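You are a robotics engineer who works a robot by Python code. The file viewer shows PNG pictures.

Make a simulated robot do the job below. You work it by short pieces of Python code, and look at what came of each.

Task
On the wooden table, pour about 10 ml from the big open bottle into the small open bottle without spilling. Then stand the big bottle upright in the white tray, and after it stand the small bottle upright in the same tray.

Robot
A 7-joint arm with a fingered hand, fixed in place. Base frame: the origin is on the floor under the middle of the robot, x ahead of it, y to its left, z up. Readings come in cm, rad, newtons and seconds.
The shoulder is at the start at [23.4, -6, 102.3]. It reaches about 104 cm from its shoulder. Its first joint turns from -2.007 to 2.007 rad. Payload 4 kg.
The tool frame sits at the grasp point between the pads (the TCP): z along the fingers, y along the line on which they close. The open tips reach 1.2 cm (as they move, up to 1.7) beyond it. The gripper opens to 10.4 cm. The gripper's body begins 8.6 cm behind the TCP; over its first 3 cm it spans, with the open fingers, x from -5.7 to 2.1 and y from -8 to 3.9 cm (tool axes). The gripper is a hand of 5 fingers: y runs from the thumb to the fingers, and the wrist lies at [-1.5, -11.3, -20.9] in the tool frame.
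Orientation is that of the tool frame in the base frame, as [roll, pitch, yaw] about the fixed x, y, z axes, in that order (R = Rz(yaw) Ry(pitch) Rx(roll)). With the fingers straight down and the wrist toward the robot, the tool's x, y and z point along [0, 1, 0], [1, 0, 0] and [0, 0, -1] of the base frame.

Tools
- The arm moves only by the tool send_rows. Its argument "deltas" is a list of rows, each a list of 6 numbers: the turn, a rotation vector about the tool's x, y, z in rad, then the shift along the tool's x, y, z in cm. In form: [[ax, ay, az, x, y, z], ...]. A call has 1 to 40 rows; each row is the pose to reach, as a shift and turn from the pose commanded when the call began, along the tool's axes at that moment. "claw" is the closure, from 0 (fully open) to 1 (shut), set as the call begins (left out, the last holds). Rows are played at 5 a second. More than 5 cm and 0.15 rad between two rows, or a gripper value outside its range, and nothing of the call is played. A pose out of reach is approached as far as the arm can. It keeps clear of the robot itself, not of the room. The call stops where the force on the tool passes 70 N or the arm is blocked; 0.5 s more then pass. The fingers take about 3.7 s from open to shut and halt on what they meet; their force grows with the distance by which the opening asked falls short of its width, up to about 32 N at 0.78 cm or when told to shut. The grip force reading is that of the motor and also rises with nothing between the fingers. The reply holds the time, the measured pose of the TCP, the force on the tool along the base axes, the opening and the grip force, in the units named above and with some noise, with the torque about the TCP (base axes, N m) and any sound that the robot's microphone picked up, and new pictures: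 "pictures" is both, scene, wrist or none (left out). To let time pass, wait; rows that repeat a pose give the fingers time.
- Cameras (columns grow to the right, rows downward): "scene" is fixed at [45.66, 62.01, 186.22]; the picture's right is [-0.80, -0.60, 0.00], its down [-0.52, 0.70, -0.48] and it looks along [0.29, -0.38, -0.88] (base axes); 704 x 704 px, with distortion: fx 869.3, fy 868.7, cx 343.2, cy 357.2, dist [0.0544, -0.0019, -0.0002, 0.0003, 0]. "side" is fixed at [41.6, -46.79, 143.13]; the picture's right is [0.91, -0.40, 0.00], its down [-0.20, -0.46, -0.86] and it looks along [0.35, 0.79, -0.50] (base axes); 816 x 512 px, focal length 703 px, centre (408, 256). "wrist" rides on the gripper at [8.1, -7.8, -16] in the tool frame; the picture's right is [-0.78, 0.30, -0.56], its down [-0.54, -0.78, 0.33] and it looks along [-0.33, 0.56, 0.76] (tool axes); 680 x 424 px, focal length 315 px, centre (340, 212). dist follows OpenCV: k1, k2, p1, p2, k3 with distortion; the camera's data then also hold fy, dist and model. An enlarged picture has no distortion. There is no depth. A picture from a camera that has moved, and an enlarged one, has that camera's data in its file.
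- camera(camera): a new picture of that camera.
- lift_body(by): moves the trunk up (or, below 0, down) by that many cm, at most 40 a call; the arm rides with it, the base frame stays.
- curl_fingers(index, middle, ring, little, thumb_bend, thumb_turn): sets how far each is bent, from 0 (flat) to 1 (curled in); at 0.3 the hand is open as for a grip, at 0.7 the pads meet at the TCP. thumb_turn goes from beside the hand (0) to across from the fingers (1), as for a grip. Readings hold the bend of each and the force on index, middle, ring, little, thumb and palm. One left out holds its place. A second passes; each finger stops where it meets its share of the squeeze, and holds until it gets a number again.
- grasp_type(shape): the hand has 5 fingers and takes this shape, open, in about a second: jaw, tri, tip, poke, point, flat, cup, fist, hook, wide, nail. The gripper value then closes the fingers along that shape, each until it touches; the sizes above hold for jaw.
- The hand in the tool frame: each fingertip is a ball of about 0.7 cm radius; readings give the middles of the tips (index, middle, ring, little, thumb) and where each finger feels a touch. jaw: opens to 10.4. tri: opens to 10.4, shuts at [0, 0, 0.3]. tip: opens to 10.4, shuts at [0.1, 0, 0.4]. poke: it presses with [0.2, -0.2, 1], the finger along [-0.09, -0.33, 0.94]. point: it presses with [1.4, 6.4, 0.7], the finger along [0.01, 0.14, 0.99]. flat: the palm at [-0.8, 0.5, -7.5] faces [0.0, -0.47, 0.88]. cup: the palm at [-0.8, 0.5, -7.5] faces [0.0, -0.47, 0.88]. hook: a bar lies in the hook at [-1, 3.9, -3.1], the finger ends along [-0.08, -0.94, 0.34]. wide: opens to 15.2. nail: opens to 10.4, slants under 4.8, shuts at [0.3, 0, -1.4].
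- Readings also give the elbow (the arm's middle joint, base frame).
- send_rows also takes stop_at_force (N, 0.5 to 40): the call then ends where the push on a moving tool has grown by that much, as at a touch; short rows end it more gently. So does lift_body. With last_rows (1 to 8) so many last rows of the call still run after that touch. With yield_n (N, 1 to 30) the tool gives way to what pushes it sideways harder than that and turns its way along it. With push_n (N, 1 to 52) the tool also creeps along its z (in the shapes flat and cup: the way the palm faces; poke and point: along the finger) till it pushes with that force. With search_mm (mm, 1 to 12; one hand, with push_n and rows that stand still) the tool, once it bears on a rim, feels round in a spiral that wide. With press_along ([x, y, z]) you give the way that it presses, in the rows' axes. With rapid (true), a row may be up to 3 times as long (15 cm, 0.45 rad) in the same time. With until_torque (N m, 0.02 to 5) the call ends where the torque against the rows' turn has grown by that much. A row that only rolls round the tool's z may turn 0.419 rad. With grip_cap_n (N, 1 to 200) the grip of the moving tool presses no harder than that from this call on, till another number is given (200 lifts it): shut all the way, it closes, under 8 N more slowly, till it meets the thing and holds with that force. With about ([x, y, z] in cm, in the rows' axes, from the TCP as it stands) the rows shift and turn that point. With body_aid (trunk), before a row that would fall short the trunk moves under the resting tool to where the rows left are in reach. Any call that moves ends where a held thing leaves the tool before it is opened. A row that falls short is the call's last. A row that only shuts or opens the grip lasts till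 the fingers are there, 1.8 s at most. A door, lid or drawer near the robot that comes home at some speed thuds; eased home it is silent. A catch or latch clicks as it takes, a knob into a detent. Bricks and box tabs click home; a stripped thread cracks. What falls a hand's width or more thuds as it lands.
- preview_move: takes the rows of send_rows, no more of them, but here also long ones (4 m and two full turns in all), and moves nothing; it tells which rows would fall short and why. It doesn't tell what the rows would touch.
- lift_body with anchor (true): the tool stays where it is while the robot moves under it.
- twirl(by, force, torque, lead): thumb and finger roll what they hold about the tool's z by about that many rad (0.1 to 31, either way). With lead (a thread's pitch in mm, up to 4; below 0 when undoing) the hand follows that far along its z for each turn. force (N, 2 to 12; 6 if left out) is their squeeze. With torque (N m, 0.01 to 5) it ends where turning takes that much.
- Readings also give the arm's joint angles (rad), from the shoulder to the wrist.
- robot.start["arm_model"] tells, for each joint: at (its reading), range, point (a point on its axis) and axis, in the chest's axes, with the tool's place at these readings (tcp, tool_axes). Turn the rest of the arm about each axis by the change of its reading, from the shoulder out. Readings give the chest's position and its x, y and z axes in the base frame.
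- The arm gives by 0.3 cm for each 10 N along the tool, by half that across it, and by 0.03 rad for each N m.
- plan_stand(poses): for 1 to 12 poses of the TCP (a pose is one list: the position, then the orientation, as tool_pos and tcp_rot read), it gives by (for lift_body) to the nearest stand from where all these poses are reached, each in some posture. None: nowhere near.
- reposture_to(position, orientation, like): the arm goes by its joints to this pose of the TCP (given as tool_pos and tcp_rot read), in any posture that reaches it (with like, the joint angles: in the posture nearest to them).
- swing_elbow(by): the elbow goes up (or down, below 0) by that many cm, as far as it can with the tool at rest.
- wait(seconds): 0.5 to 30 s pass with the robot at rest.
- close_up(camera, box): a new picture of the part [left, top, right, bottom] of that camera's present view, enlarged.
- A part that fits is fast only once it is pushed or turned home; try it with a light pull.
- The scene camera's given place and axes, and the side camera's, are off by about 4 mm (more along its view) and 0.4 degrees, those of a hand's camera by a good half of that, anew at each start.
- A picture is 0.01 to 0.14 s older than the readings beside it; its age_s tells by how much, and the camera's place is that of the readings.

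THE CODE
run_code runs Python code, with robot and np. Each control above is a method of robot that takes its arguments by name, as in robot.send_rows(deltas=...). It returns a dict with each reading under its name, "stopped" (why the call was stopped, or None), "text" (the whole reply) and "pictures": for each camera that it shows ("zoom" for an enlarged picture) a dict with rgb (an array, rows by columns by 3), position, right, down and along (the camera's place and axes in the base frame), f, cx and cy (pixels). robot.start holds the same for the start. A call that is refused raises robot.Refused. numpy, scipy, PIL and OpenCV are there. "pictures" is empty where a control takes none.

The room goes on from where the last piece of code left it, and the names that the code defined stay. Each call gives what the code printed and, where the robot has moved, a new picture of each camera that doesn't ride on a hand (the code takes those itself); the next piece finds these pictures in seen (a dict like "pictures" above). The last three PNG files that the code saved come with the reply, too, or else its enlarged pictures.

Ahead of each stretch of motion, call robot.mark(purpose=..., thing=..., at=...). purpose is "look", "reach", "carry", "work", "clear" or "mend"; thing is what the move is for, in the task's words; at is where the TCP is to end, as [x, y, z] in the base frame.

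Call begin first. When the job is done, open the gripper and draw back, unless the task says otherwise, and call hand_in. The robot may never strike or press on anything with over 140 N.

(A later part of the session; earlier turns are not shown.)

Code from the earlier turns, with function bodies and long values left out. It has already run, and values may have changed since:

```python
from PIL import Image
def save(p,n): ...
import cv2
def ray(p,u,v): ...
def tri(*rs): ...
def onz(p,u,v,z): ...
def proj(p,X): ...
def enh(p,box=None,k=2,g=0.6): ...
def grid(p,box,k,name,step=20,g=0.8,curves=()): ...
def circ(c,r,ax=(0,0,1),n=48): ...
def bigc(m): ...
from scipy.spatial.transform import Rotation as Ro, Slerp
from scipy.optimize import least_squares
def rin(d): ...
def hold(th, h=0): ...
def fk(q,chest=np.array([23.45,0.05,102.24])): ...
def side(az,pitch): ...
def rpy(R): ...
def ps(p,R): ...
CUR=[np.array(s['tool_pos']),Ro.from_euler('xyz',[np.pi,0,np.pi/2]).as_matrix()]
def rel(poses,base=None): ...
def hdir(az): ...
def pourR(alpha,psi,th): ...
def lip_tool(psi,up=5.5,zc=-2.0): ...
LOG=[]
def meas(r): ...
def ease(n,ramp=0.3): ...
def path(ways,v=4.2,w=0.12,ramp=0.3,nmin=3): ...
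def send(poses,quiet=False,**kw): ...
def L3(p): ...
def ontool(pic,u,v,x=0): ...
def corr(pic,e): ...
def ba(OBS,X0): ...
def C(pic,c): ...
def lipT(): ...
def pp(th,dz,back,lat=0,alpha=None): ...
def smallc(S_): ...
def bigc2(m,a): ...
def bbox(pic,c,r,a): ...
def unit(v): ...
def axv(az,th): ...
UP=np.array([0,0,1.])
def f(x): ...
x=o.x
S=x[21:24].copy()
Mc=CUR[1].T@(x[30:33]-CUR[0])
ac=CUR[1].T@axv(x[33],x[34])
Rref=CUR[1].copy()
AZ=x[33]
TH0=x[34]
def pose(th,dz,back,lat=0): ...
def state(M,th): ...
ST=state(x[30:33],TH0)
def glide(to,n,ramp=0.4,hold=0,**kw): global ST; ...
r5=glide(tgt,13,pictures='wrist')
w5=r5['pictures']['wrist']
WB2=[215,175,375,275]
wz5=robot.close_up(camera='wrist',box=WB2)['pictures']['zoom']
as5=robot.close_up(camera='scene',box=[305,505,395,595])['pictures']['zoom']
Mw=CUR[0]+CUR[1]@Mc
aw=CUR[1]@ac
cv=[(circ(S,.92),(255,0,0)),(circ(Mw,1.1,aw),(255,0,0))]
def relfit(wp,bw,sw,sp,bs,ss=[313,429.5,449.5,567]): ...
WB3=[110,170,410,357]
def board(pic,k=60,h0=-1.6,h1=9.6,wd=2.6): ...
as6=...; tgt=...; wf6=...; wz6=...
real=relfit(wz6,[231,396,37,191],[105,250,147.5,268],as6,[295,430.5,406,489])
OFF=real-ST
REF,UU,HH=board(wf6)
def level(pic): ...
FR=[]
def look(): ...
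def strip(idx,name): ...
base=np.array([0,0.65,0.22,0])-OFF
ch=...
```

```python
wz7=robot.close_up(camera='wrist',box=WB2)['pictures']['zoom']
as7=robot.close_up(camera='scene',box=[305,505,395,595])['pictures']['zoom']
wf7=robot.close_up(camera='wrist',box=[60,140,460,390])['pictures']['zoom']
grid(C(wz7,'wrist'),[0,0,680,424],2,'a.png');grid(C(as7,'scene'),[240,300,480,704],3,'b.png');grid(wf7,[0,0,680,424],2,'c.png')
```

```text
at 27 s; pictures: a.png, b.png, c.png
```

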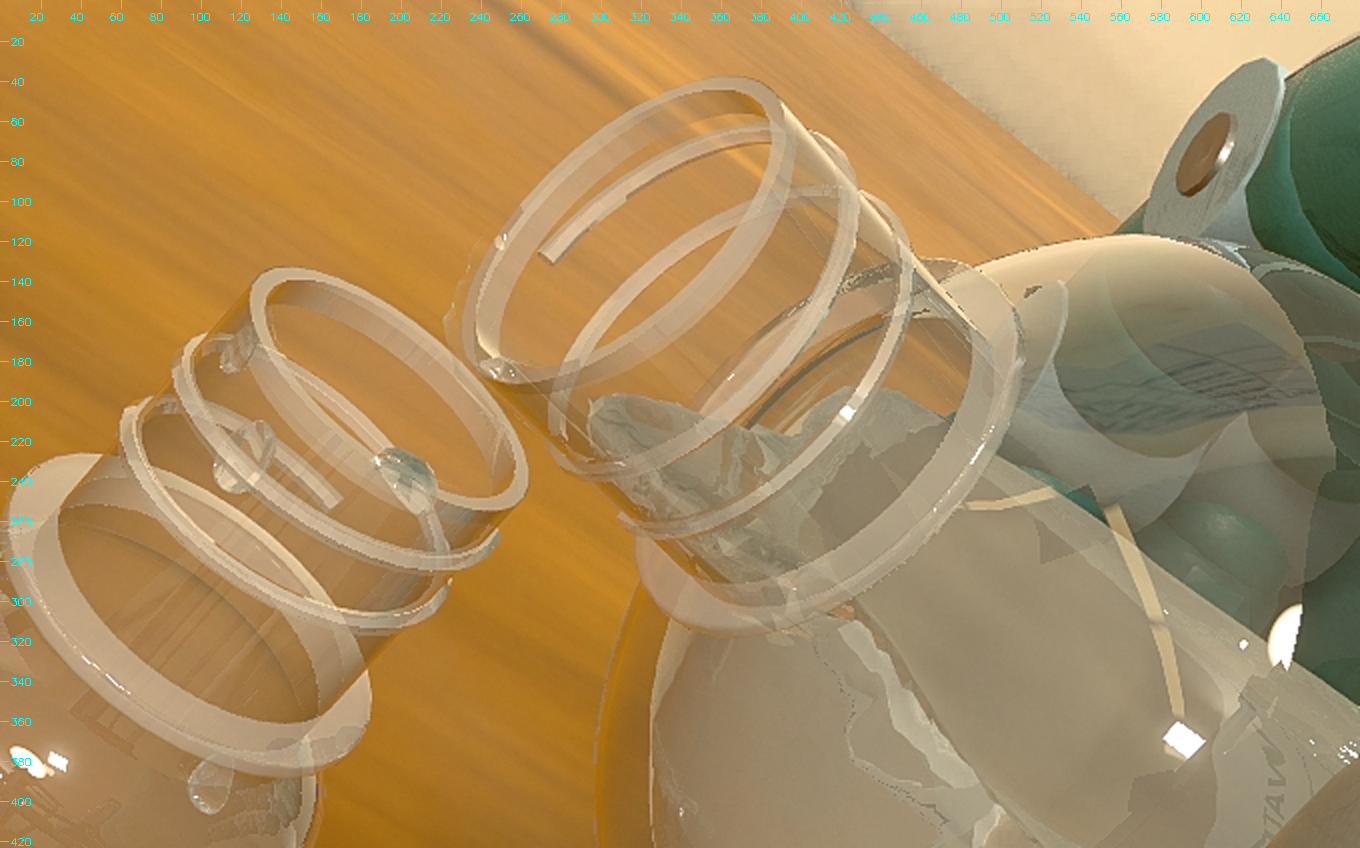

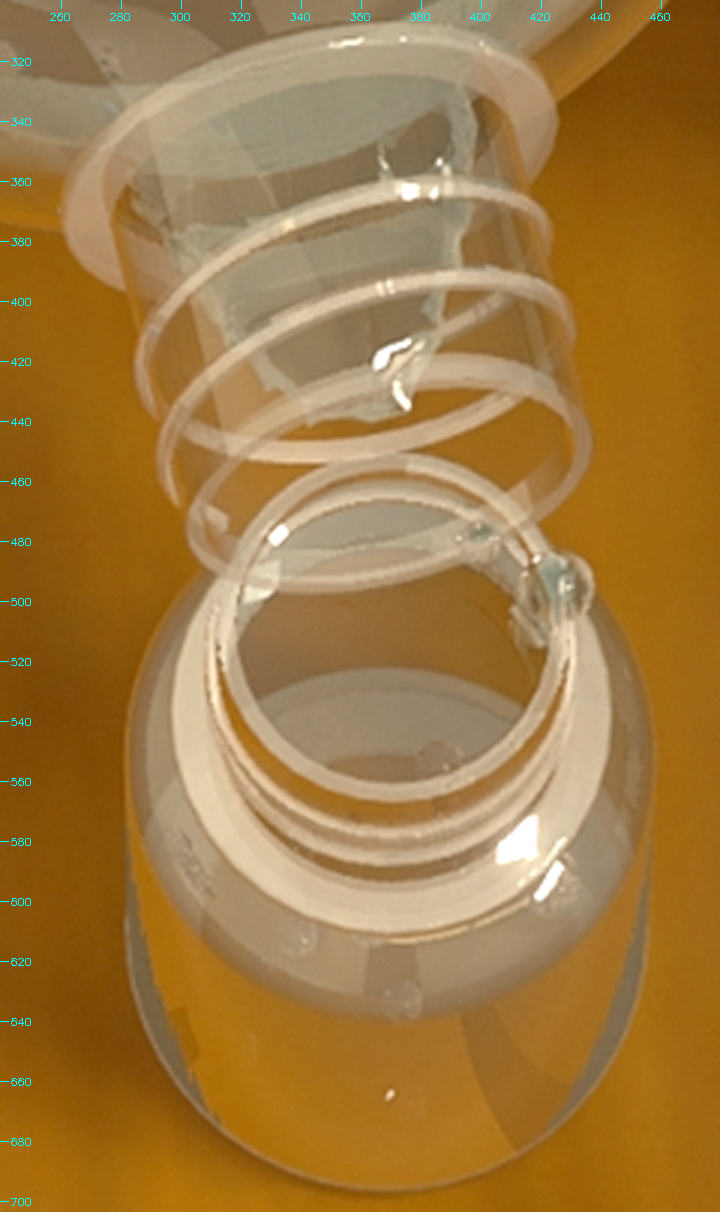

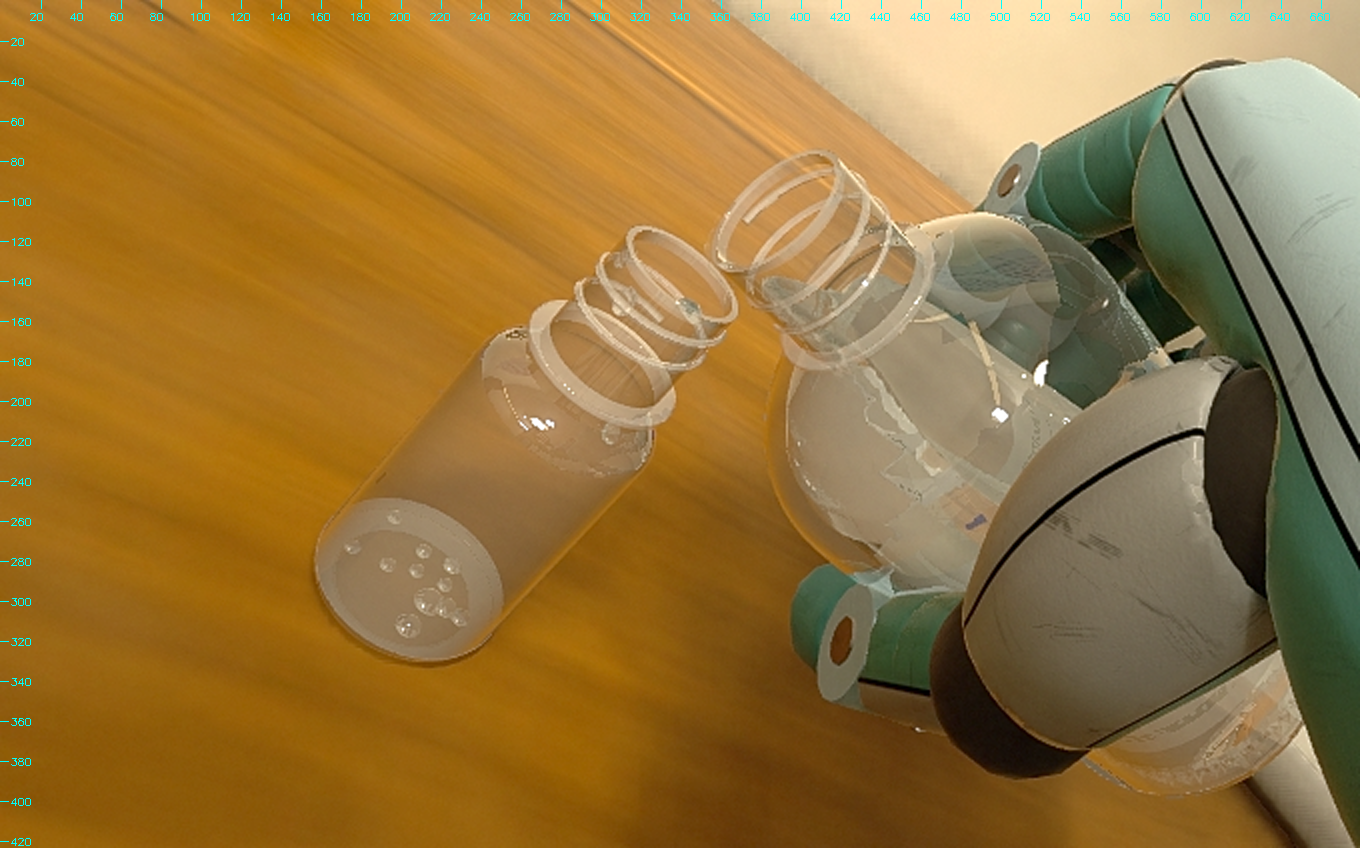

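```python
real=relfit(wz7,[231,396,37,191],[124,264,132.5,255],as7,[302,437,417,497.5]);print('real',real,'cmd',ST)
OFF=real-ST;OFF[0]=0
base=np.array([0,0.58,0.17,-0.04])-OFF;print(base)
assert np.abs(base-ST)[1:].max()<0.25
robot.mark(purpose='work',thing='pour from the big open bottle into the small open bottle',at=L3(pose(*(base+[78.5,0,0,0]))[0]))
n0=len(FR)
ps_=[pose(*(ST+(base+[ST[0],0,0,0]-ST)*min(1,(i+1)/3)+[d,0,0,0])) for i,d in enumerate((0,0.03,0.1,0.2,0.32,0.43,0.5))]
r=send(ps_,quiet=True);ST=base+[ST[0]+0.5,0,0,0];v,ch=look()
as8=robot.close_up(camera='scene',box=[305,505,395,595])['pictures']['zoom']
for i in range(2):
    robot.wait(seconds=0.5);v,ch=look()
    if v>7: glide(ST-[2,0,0,0],3,quiet=True);look();break
strip(range(n0,len(FR)),'c.png');grid(C(as8,'scene'),[240,300,480,704],3,'b.png')
```

```text
[ 61.905  39.163  80.779  61.653  39.442  79.234 142.285  75.651  -0.064  -0.118   0.021] rms 0.6932668632648766
real [75.651  0.576  0.125  0.06 ] cmd [77.2    0.486  0.17   0.01 ]
[ 0.     0.49   0.215 -0.089]
4 None 77.7 ml 0 changed 0.286 [ 1.12 -1.  ]
5 None 77.7 ml 0 changed 0.291 [ 1.13 -1.  ]
6 None 77.7 ml 0 changed 0.29 [ 1.13 -1.  ]
at 30 s; pictures: scene, side, c.png, b.png
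```

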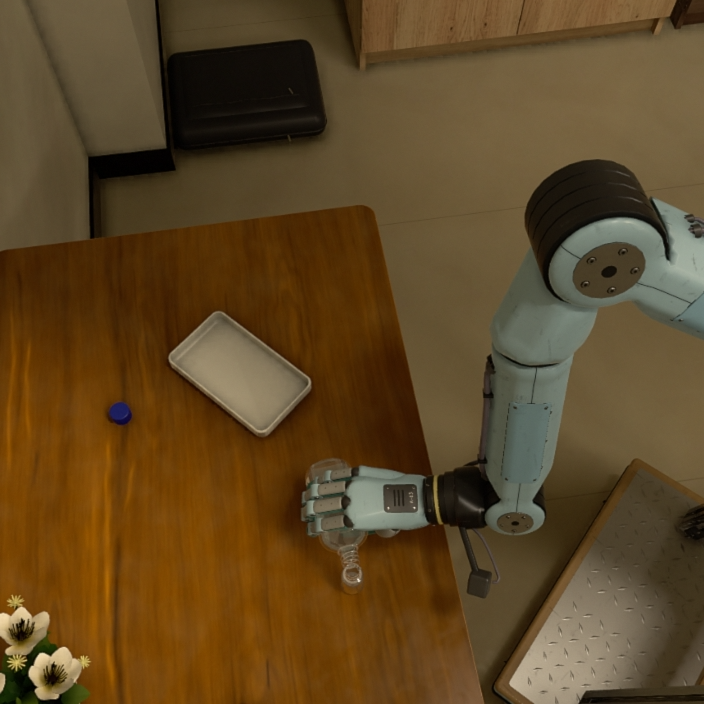

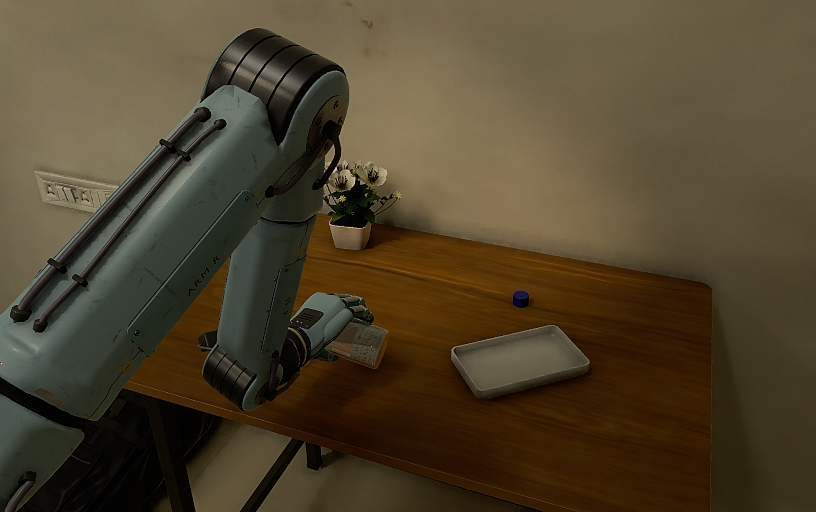

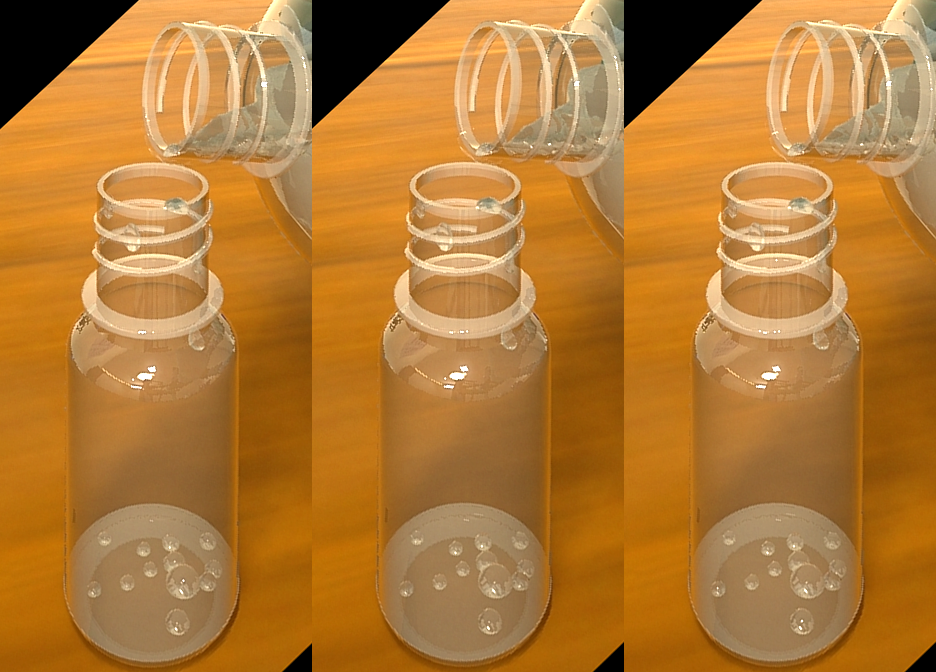

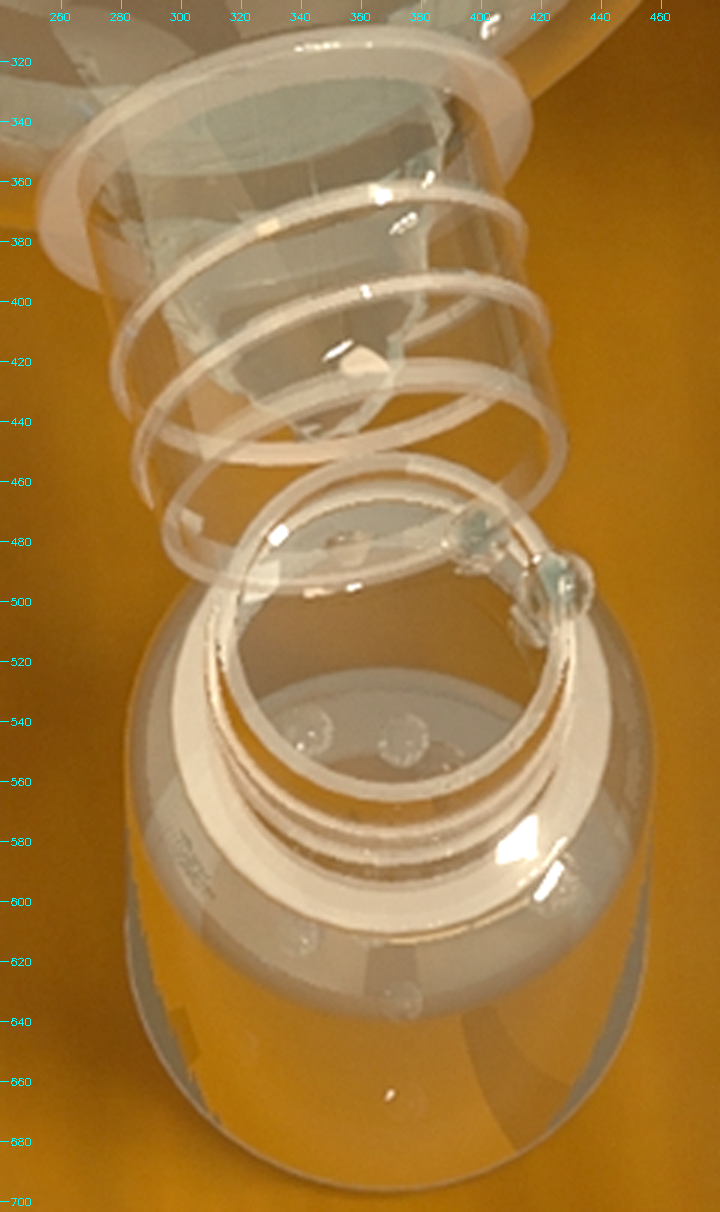

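```python
board0=board
def hp(a):
    a=a[...,2].astype('float32');return cv2.GaussianBlur(a,(0,0),1.2)-cv2.GaussianBlur(a,(0,0),6)
TPL=hp(REF)[195:365,80:240]
def board(pic):
    b,u,h=board0(pic);m=cv2.matchTemplate(hp(b)[160:400,50:270],TPL,cv2.TM_CCOEFF_NORMED);j,i=cv2.minMaxLoc(m)[3]
    return cv2.warpAffine(b,np.float32([[1,0,30-j],[0,1,35-i]]),b.shape[1::-1],borderMode=cv2.BORDER_REPLICATE),u,h
print([level(FR[i][2])[:3] for i in (3,6)])
n0=len(FR)
robot.mark(purpose='work',thing='pour from the big open bottle into the small open bottle',at=L3(pose(*(ST+[.8,0,0,0]))[0]))
for i in range(2):
    glide(ST+[0.4,0,0,0],3,ramp=0.1,quiet=True);v,ch=look()
    if v>5: break
as9=robot.close_up(camera='scene',box=[305,505,395,595])['pictures']['zoom']
for i in range(2):
    if v>8: glide(ST-[2,0,0,0],3,quiet=True);look();break
    robot.wait(seconds=0.5);v,ch=look()
strip(range(n0,len(FR)),'c.png');grid(C(as9,'scene'),[240,300,480,704],2,'b.png')
```

```text
[(0, np.float64(0.08928571428571429), [-1, np.float64(-0.1500000000004853)]), (0, np.float64(0.10744348244348244), [-1, np.float64(-0.05000000000048033)])]
7 None 78.1 ml 0 changed 0.16 [-1.    0.35]
8 None 78.5 ml 0 changed 0.042 [-1 -1]
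9 None 78.5 ml 0 changed 0.241 [0.1  0.15]
10 None 78.5 ml 4.8 changed 0.341 [2.15 1.13]
at 34 s; pictures: scene, side, c.png, b.png
```

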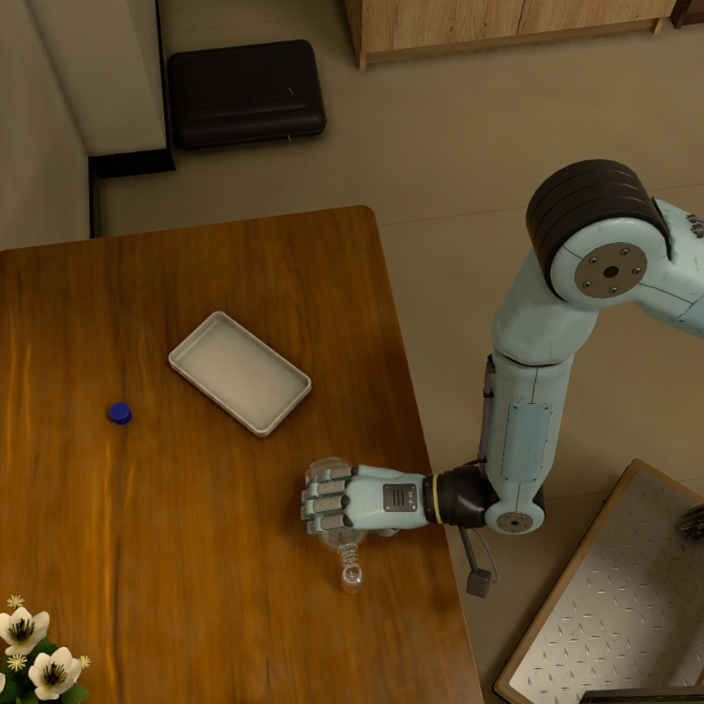

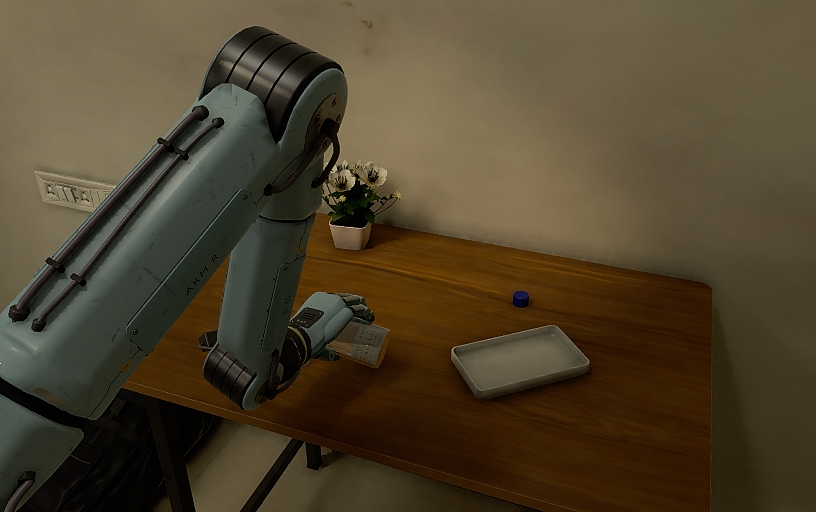

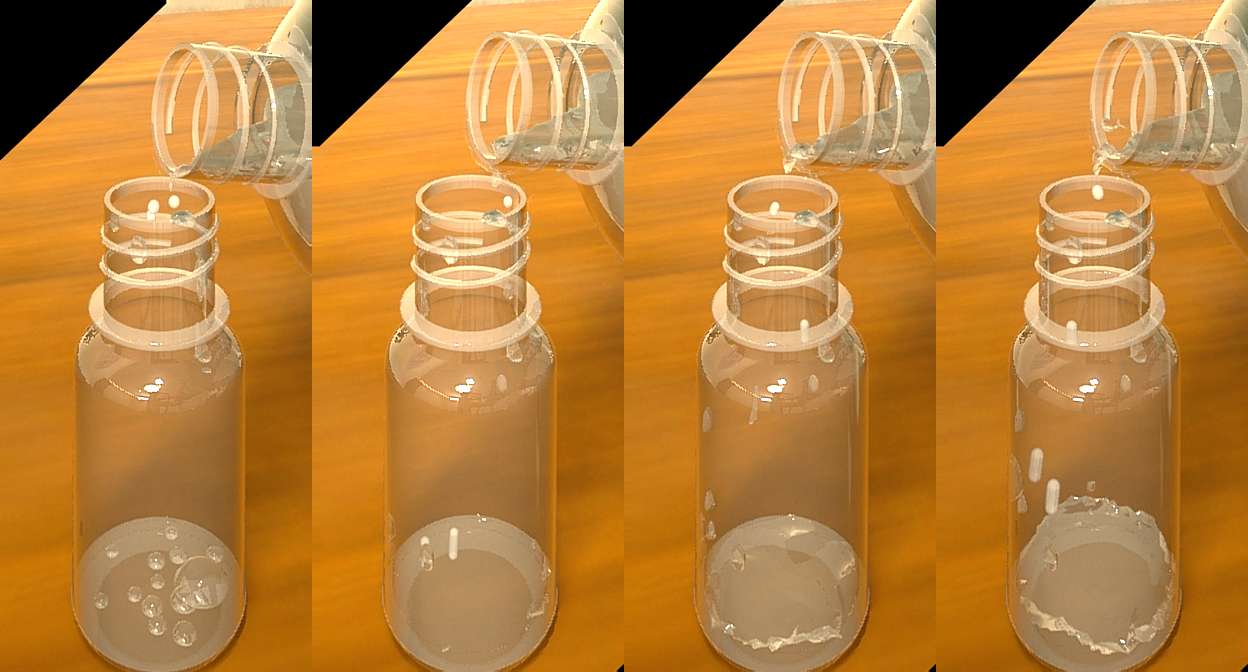

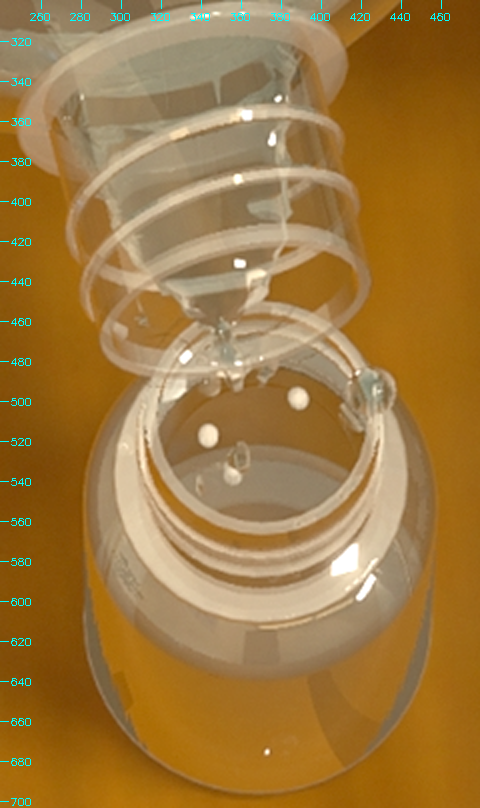

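```python
v,ch=look()
as10=robot.close_up(camera='scene',box=[305,505,395,595])['pictures']['zoom']
def big(i,name,k=2):
    b=cv2.resize(np.clip(FR[i][3]*1.7,0,255).astype('uint8'),None,fx=k,fy=k,interpolation=cv2.INTER_CUBIC)
    for h in np.arange(-1,5,.5):
        y=int((9.6-h)*60*k);cv2.line(b,(70,y),(130,y),(0,0,0),1);cv2.line(b,(510,y),(560,y),(0,0,0),1);cv2.putText(b,str(h),(20,y+5),0,.55,(0,0,0),1)
    Image.fromarray(b[200:]).save(name)
big(-1,'c.png');grid(C(as10,'scene'),[200,300,520,704],2,'b.png')
```

```text
11 None 78.5 ml 0 changed 0.275 [ 1.33 -1.  ]
at 38 s; pictures: c.png, b.png
```

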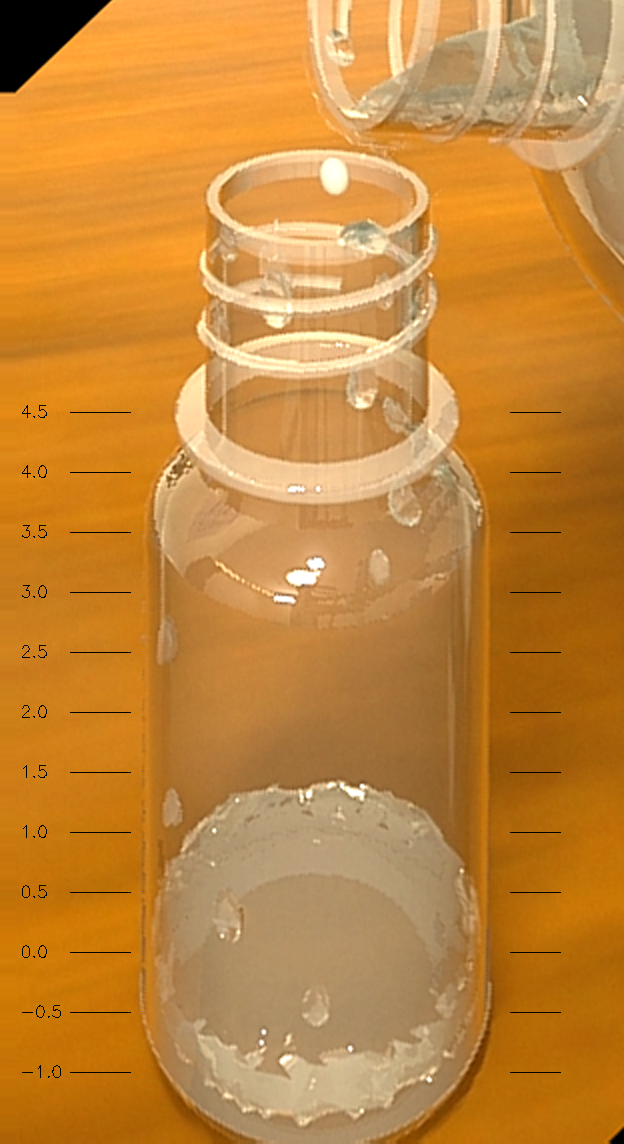

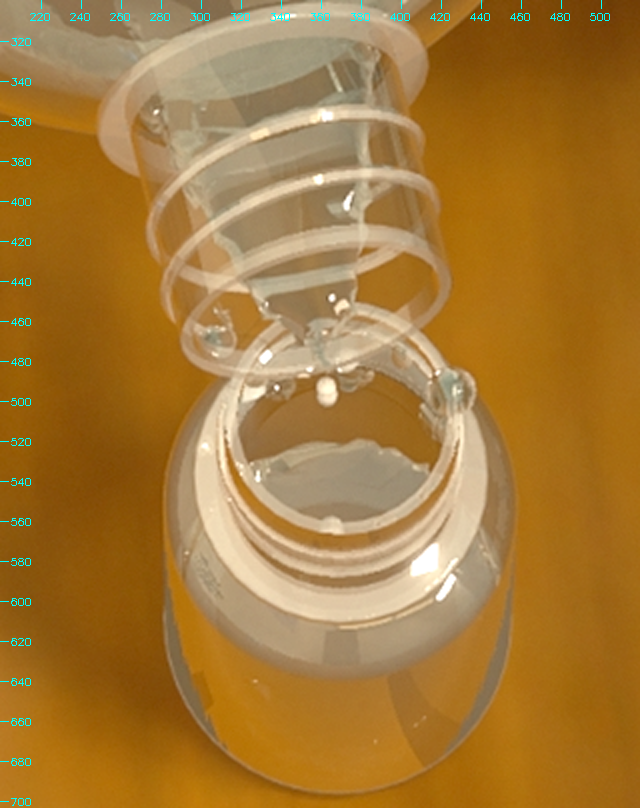

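```python
n0=len(FR)
robot.mark(purpose='work',thing='pour from the big open bottle into the small open bottle',at=L3(pose(*(ST+[.6,0,-.12,0]))[0]))
glide(ST+[0.6,-0.03,-0.12,0.02],4,ramp=0.2,quiet=True);look()
as11=robot.close_up(camera='scene',box=[305,505,395,595])['pictures']['zoom']
robot.wait(seconds=0.6);look()
strip(range(n0,len(FR)),'a.png');big(-1,'c.png');grid(C(as11,'scene'),[200,300,520,704],2,'b.png')
```

```text
12 None 79.1 ml 0 changed 0.382 [-0.4   1.45]
13 None 79.1 ml 6.4 changed 0.62 [2.   1.85]
at 41 s; pictures: scene, side, a.png, c.png, b.png
```

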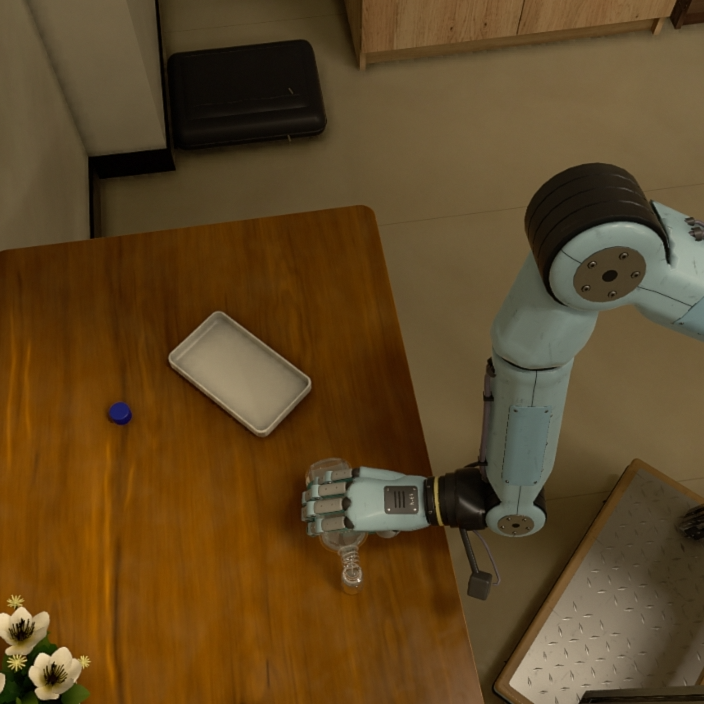

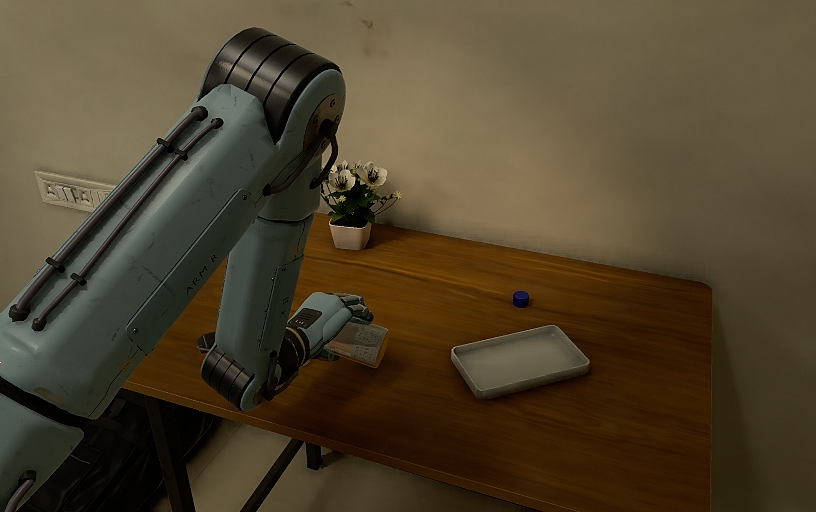

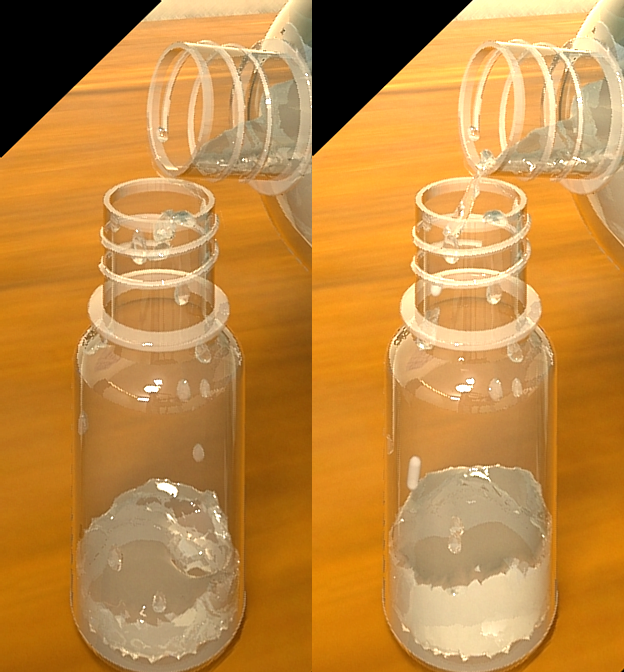

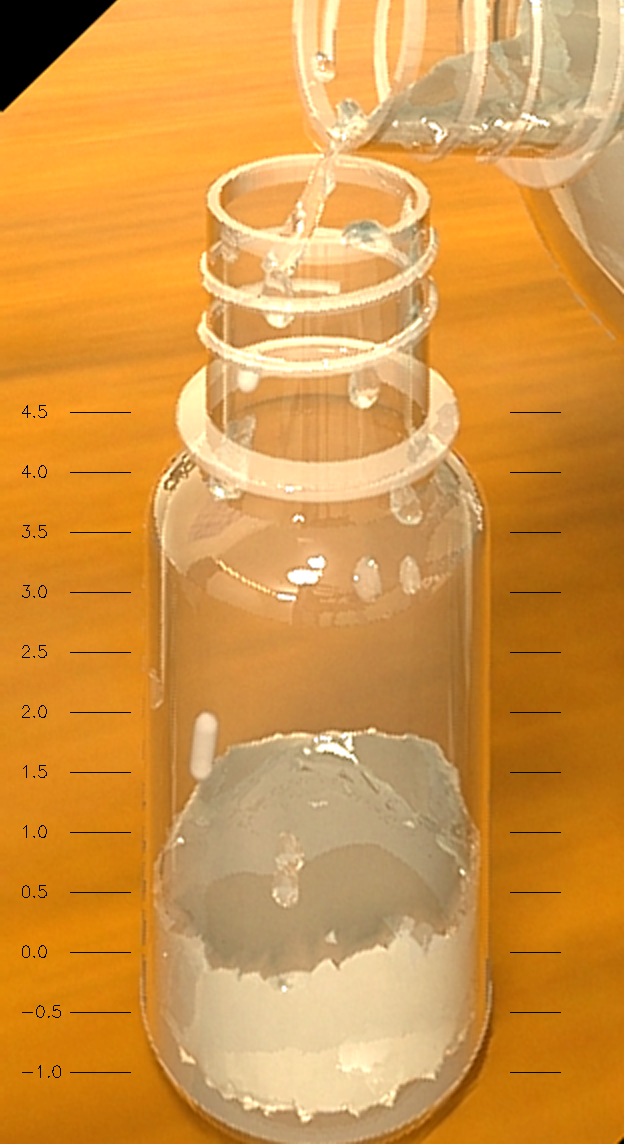

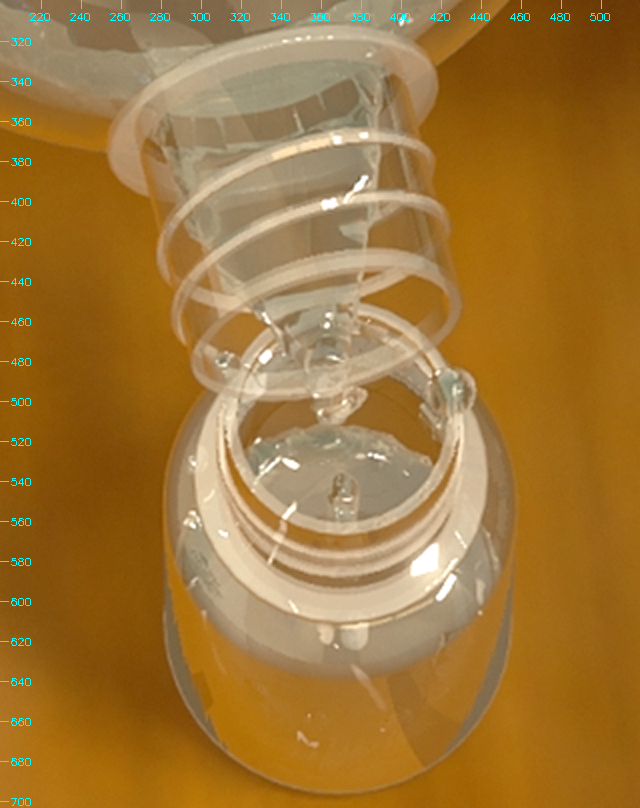

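```python
look();big(-1,'c.png')
print(C(FR[-1][2],'wrist')['position']-(S-6.42*UP))
```

```text
14 None 79.1 ml 13.3 changed 0.82 [3.48 2.75]
[-12.471  -5.95   11.946]
at 44 s; pictures: c.png
```

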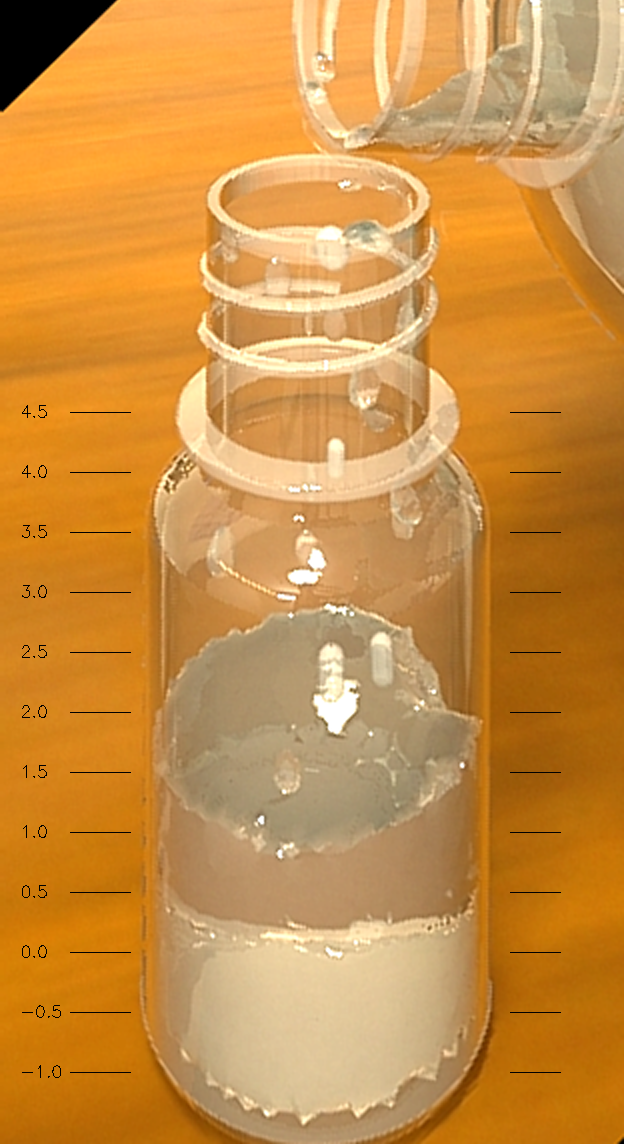

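```python
tg=np.array([66,2.9,0.3,ST[3]])
robot.mark(purpose='work',thing='tip the big open bottle back to end the pour',at=L3(pose(*tg)[0]))
ps_=[pose(ST[0]-d,ST[1]+z_,ST[2]+b_,ST[3]) for d,z_,b_ in((.4,0.02,0),(1.2,.08,.02),(2.4,.18,.04),(4,.38,.06),(6,.72,.1),(8.2,1.2,.13),(10.3,1.75,.16),(12,2.2,.19))]+[pose(*tg)]
r8=send(ps_);ST=tg
look();big(-1,'c.png')
wf8=robot.close_up(camera='wrist',box=[60,160,460,410])['pictures']['zoom'];grid(wf8,[0,0,680,424],2,'a.png')
```

```text
clock: 47.1
tool_pos: [67.23, 36.7, 79.3]
tcp_rot: [2.504, -0.119, 2.221]
force: [-0.2, 0.9, -1.8]
ft_torque: [0.04, 0.0, 0.01]
grip_width: 3.75
grasp_force: 24.3
shape: jaw
bend: [0.6, 0.57, 0.53, 0.52, 0.52, 1.0]
finger forces: [18.7, 6.4, 2.5, 0.7, 29.0, 0.0]
fingertips: [[0.57, 2.02, 0.26], [-0.97, 2.29, 0.39], [-2.73, 2.96, 0.08], [-4.32, 3.3, -1.16], [0.13, -3.03, 0.17]]
touch: [[0.73, 2.72, -1.75], [-1.11, 1.91, 0.08], [-2.71, 2.49, -0.14], [-4.11, 2.7, -1.08], [-0.01, -3.34, -2.37]]
joint angles: [-0.393, 0.929, 0.422, 2.264, 0.066, -1.299, -0.223]
elbow: [56.09, 9.53, 124.63]
joints allow a turn about the tool's z of: [4.712, -5.061]
trunk travel left (down, up): [-55.8, 35.2]
chest position: [23.49, 0.06, 102.39]
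chest axes: [[1.0, 0.0, -0.0011], [0.0, 1.0, -0.0004], [0.0011, 0.0004, 1.0]]
err [ 0.034 -0.125  0.21 ] [0.027 0.022 0.087]
15 None 66.0 ml 16.6 changed 0.958 [3.7 3.7]
at 47 s; pictures: scene, side, c.png, a.png
```

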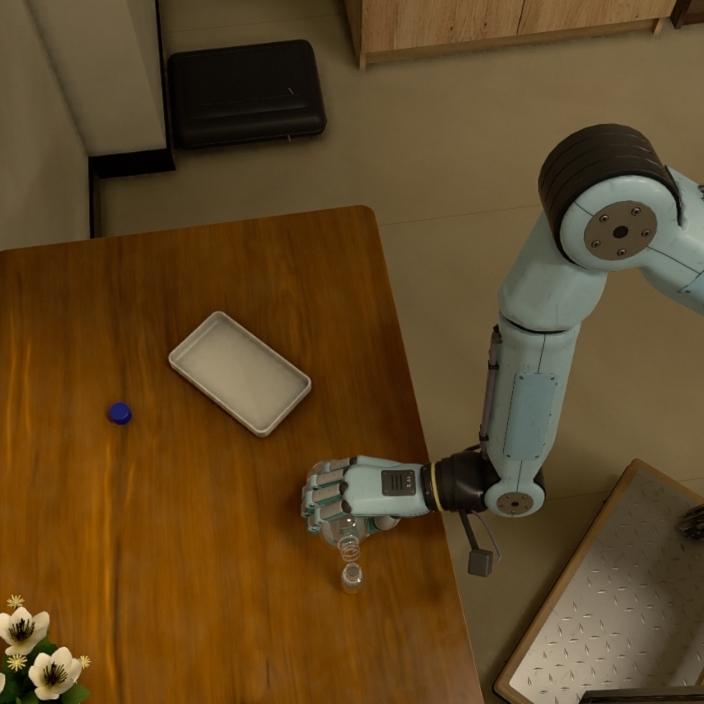

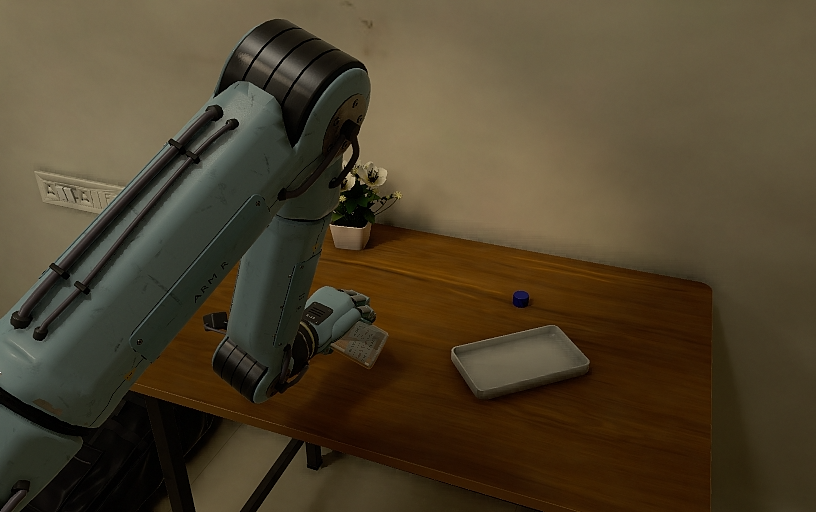

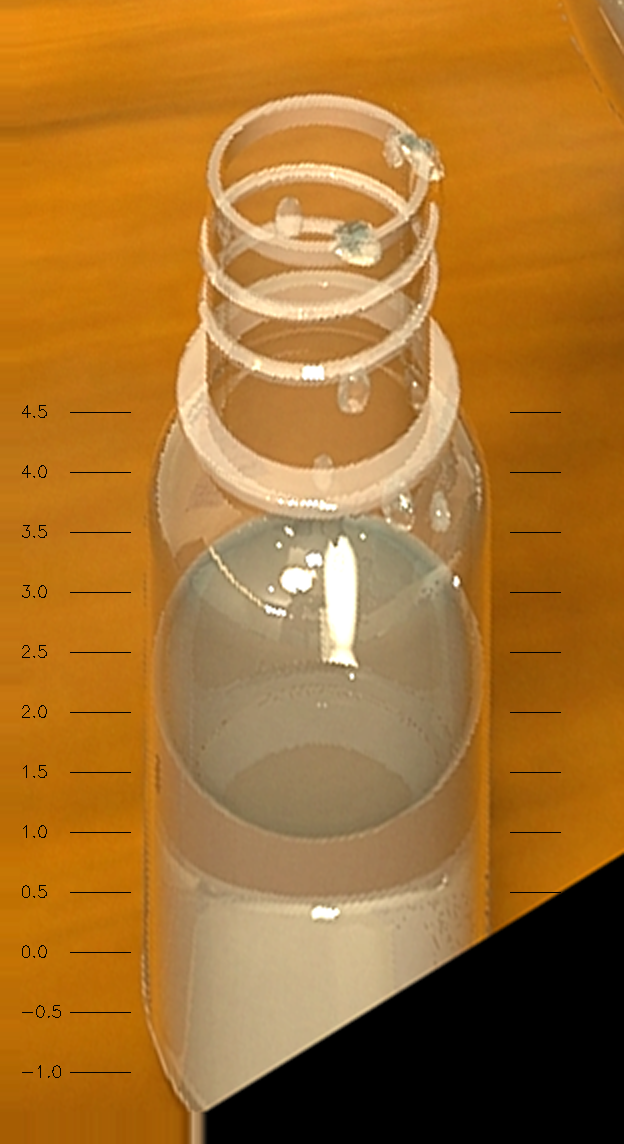

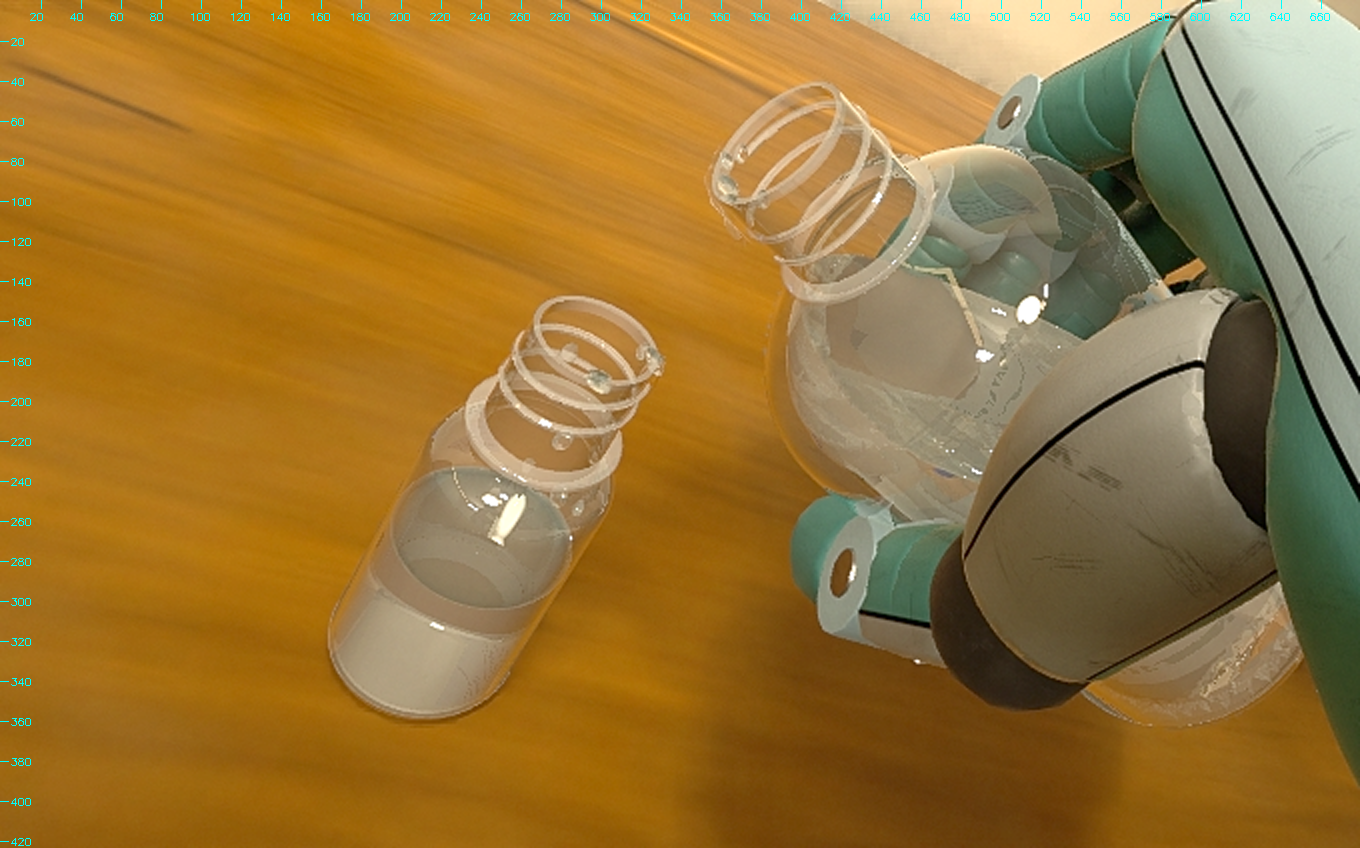

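```python
wq=robot.close_up(camera='wrist',box=[100,240,320,378])['pictures']['zoom']
grid(wq,[140,0,500,424],3,'a.png',g=1.0)
wq2=robot.close_up(camera='wrist',box=[135,292,265,376])['pictures']['zoom']
grid(wq2,[80,0,560,424],3,'b.png',g=1.0)
grid(wf6,[70,70,400,424],3,'c.png',g=1.0)
```

```text
at 47 s; pictures: a.png, b.png, c.png
```

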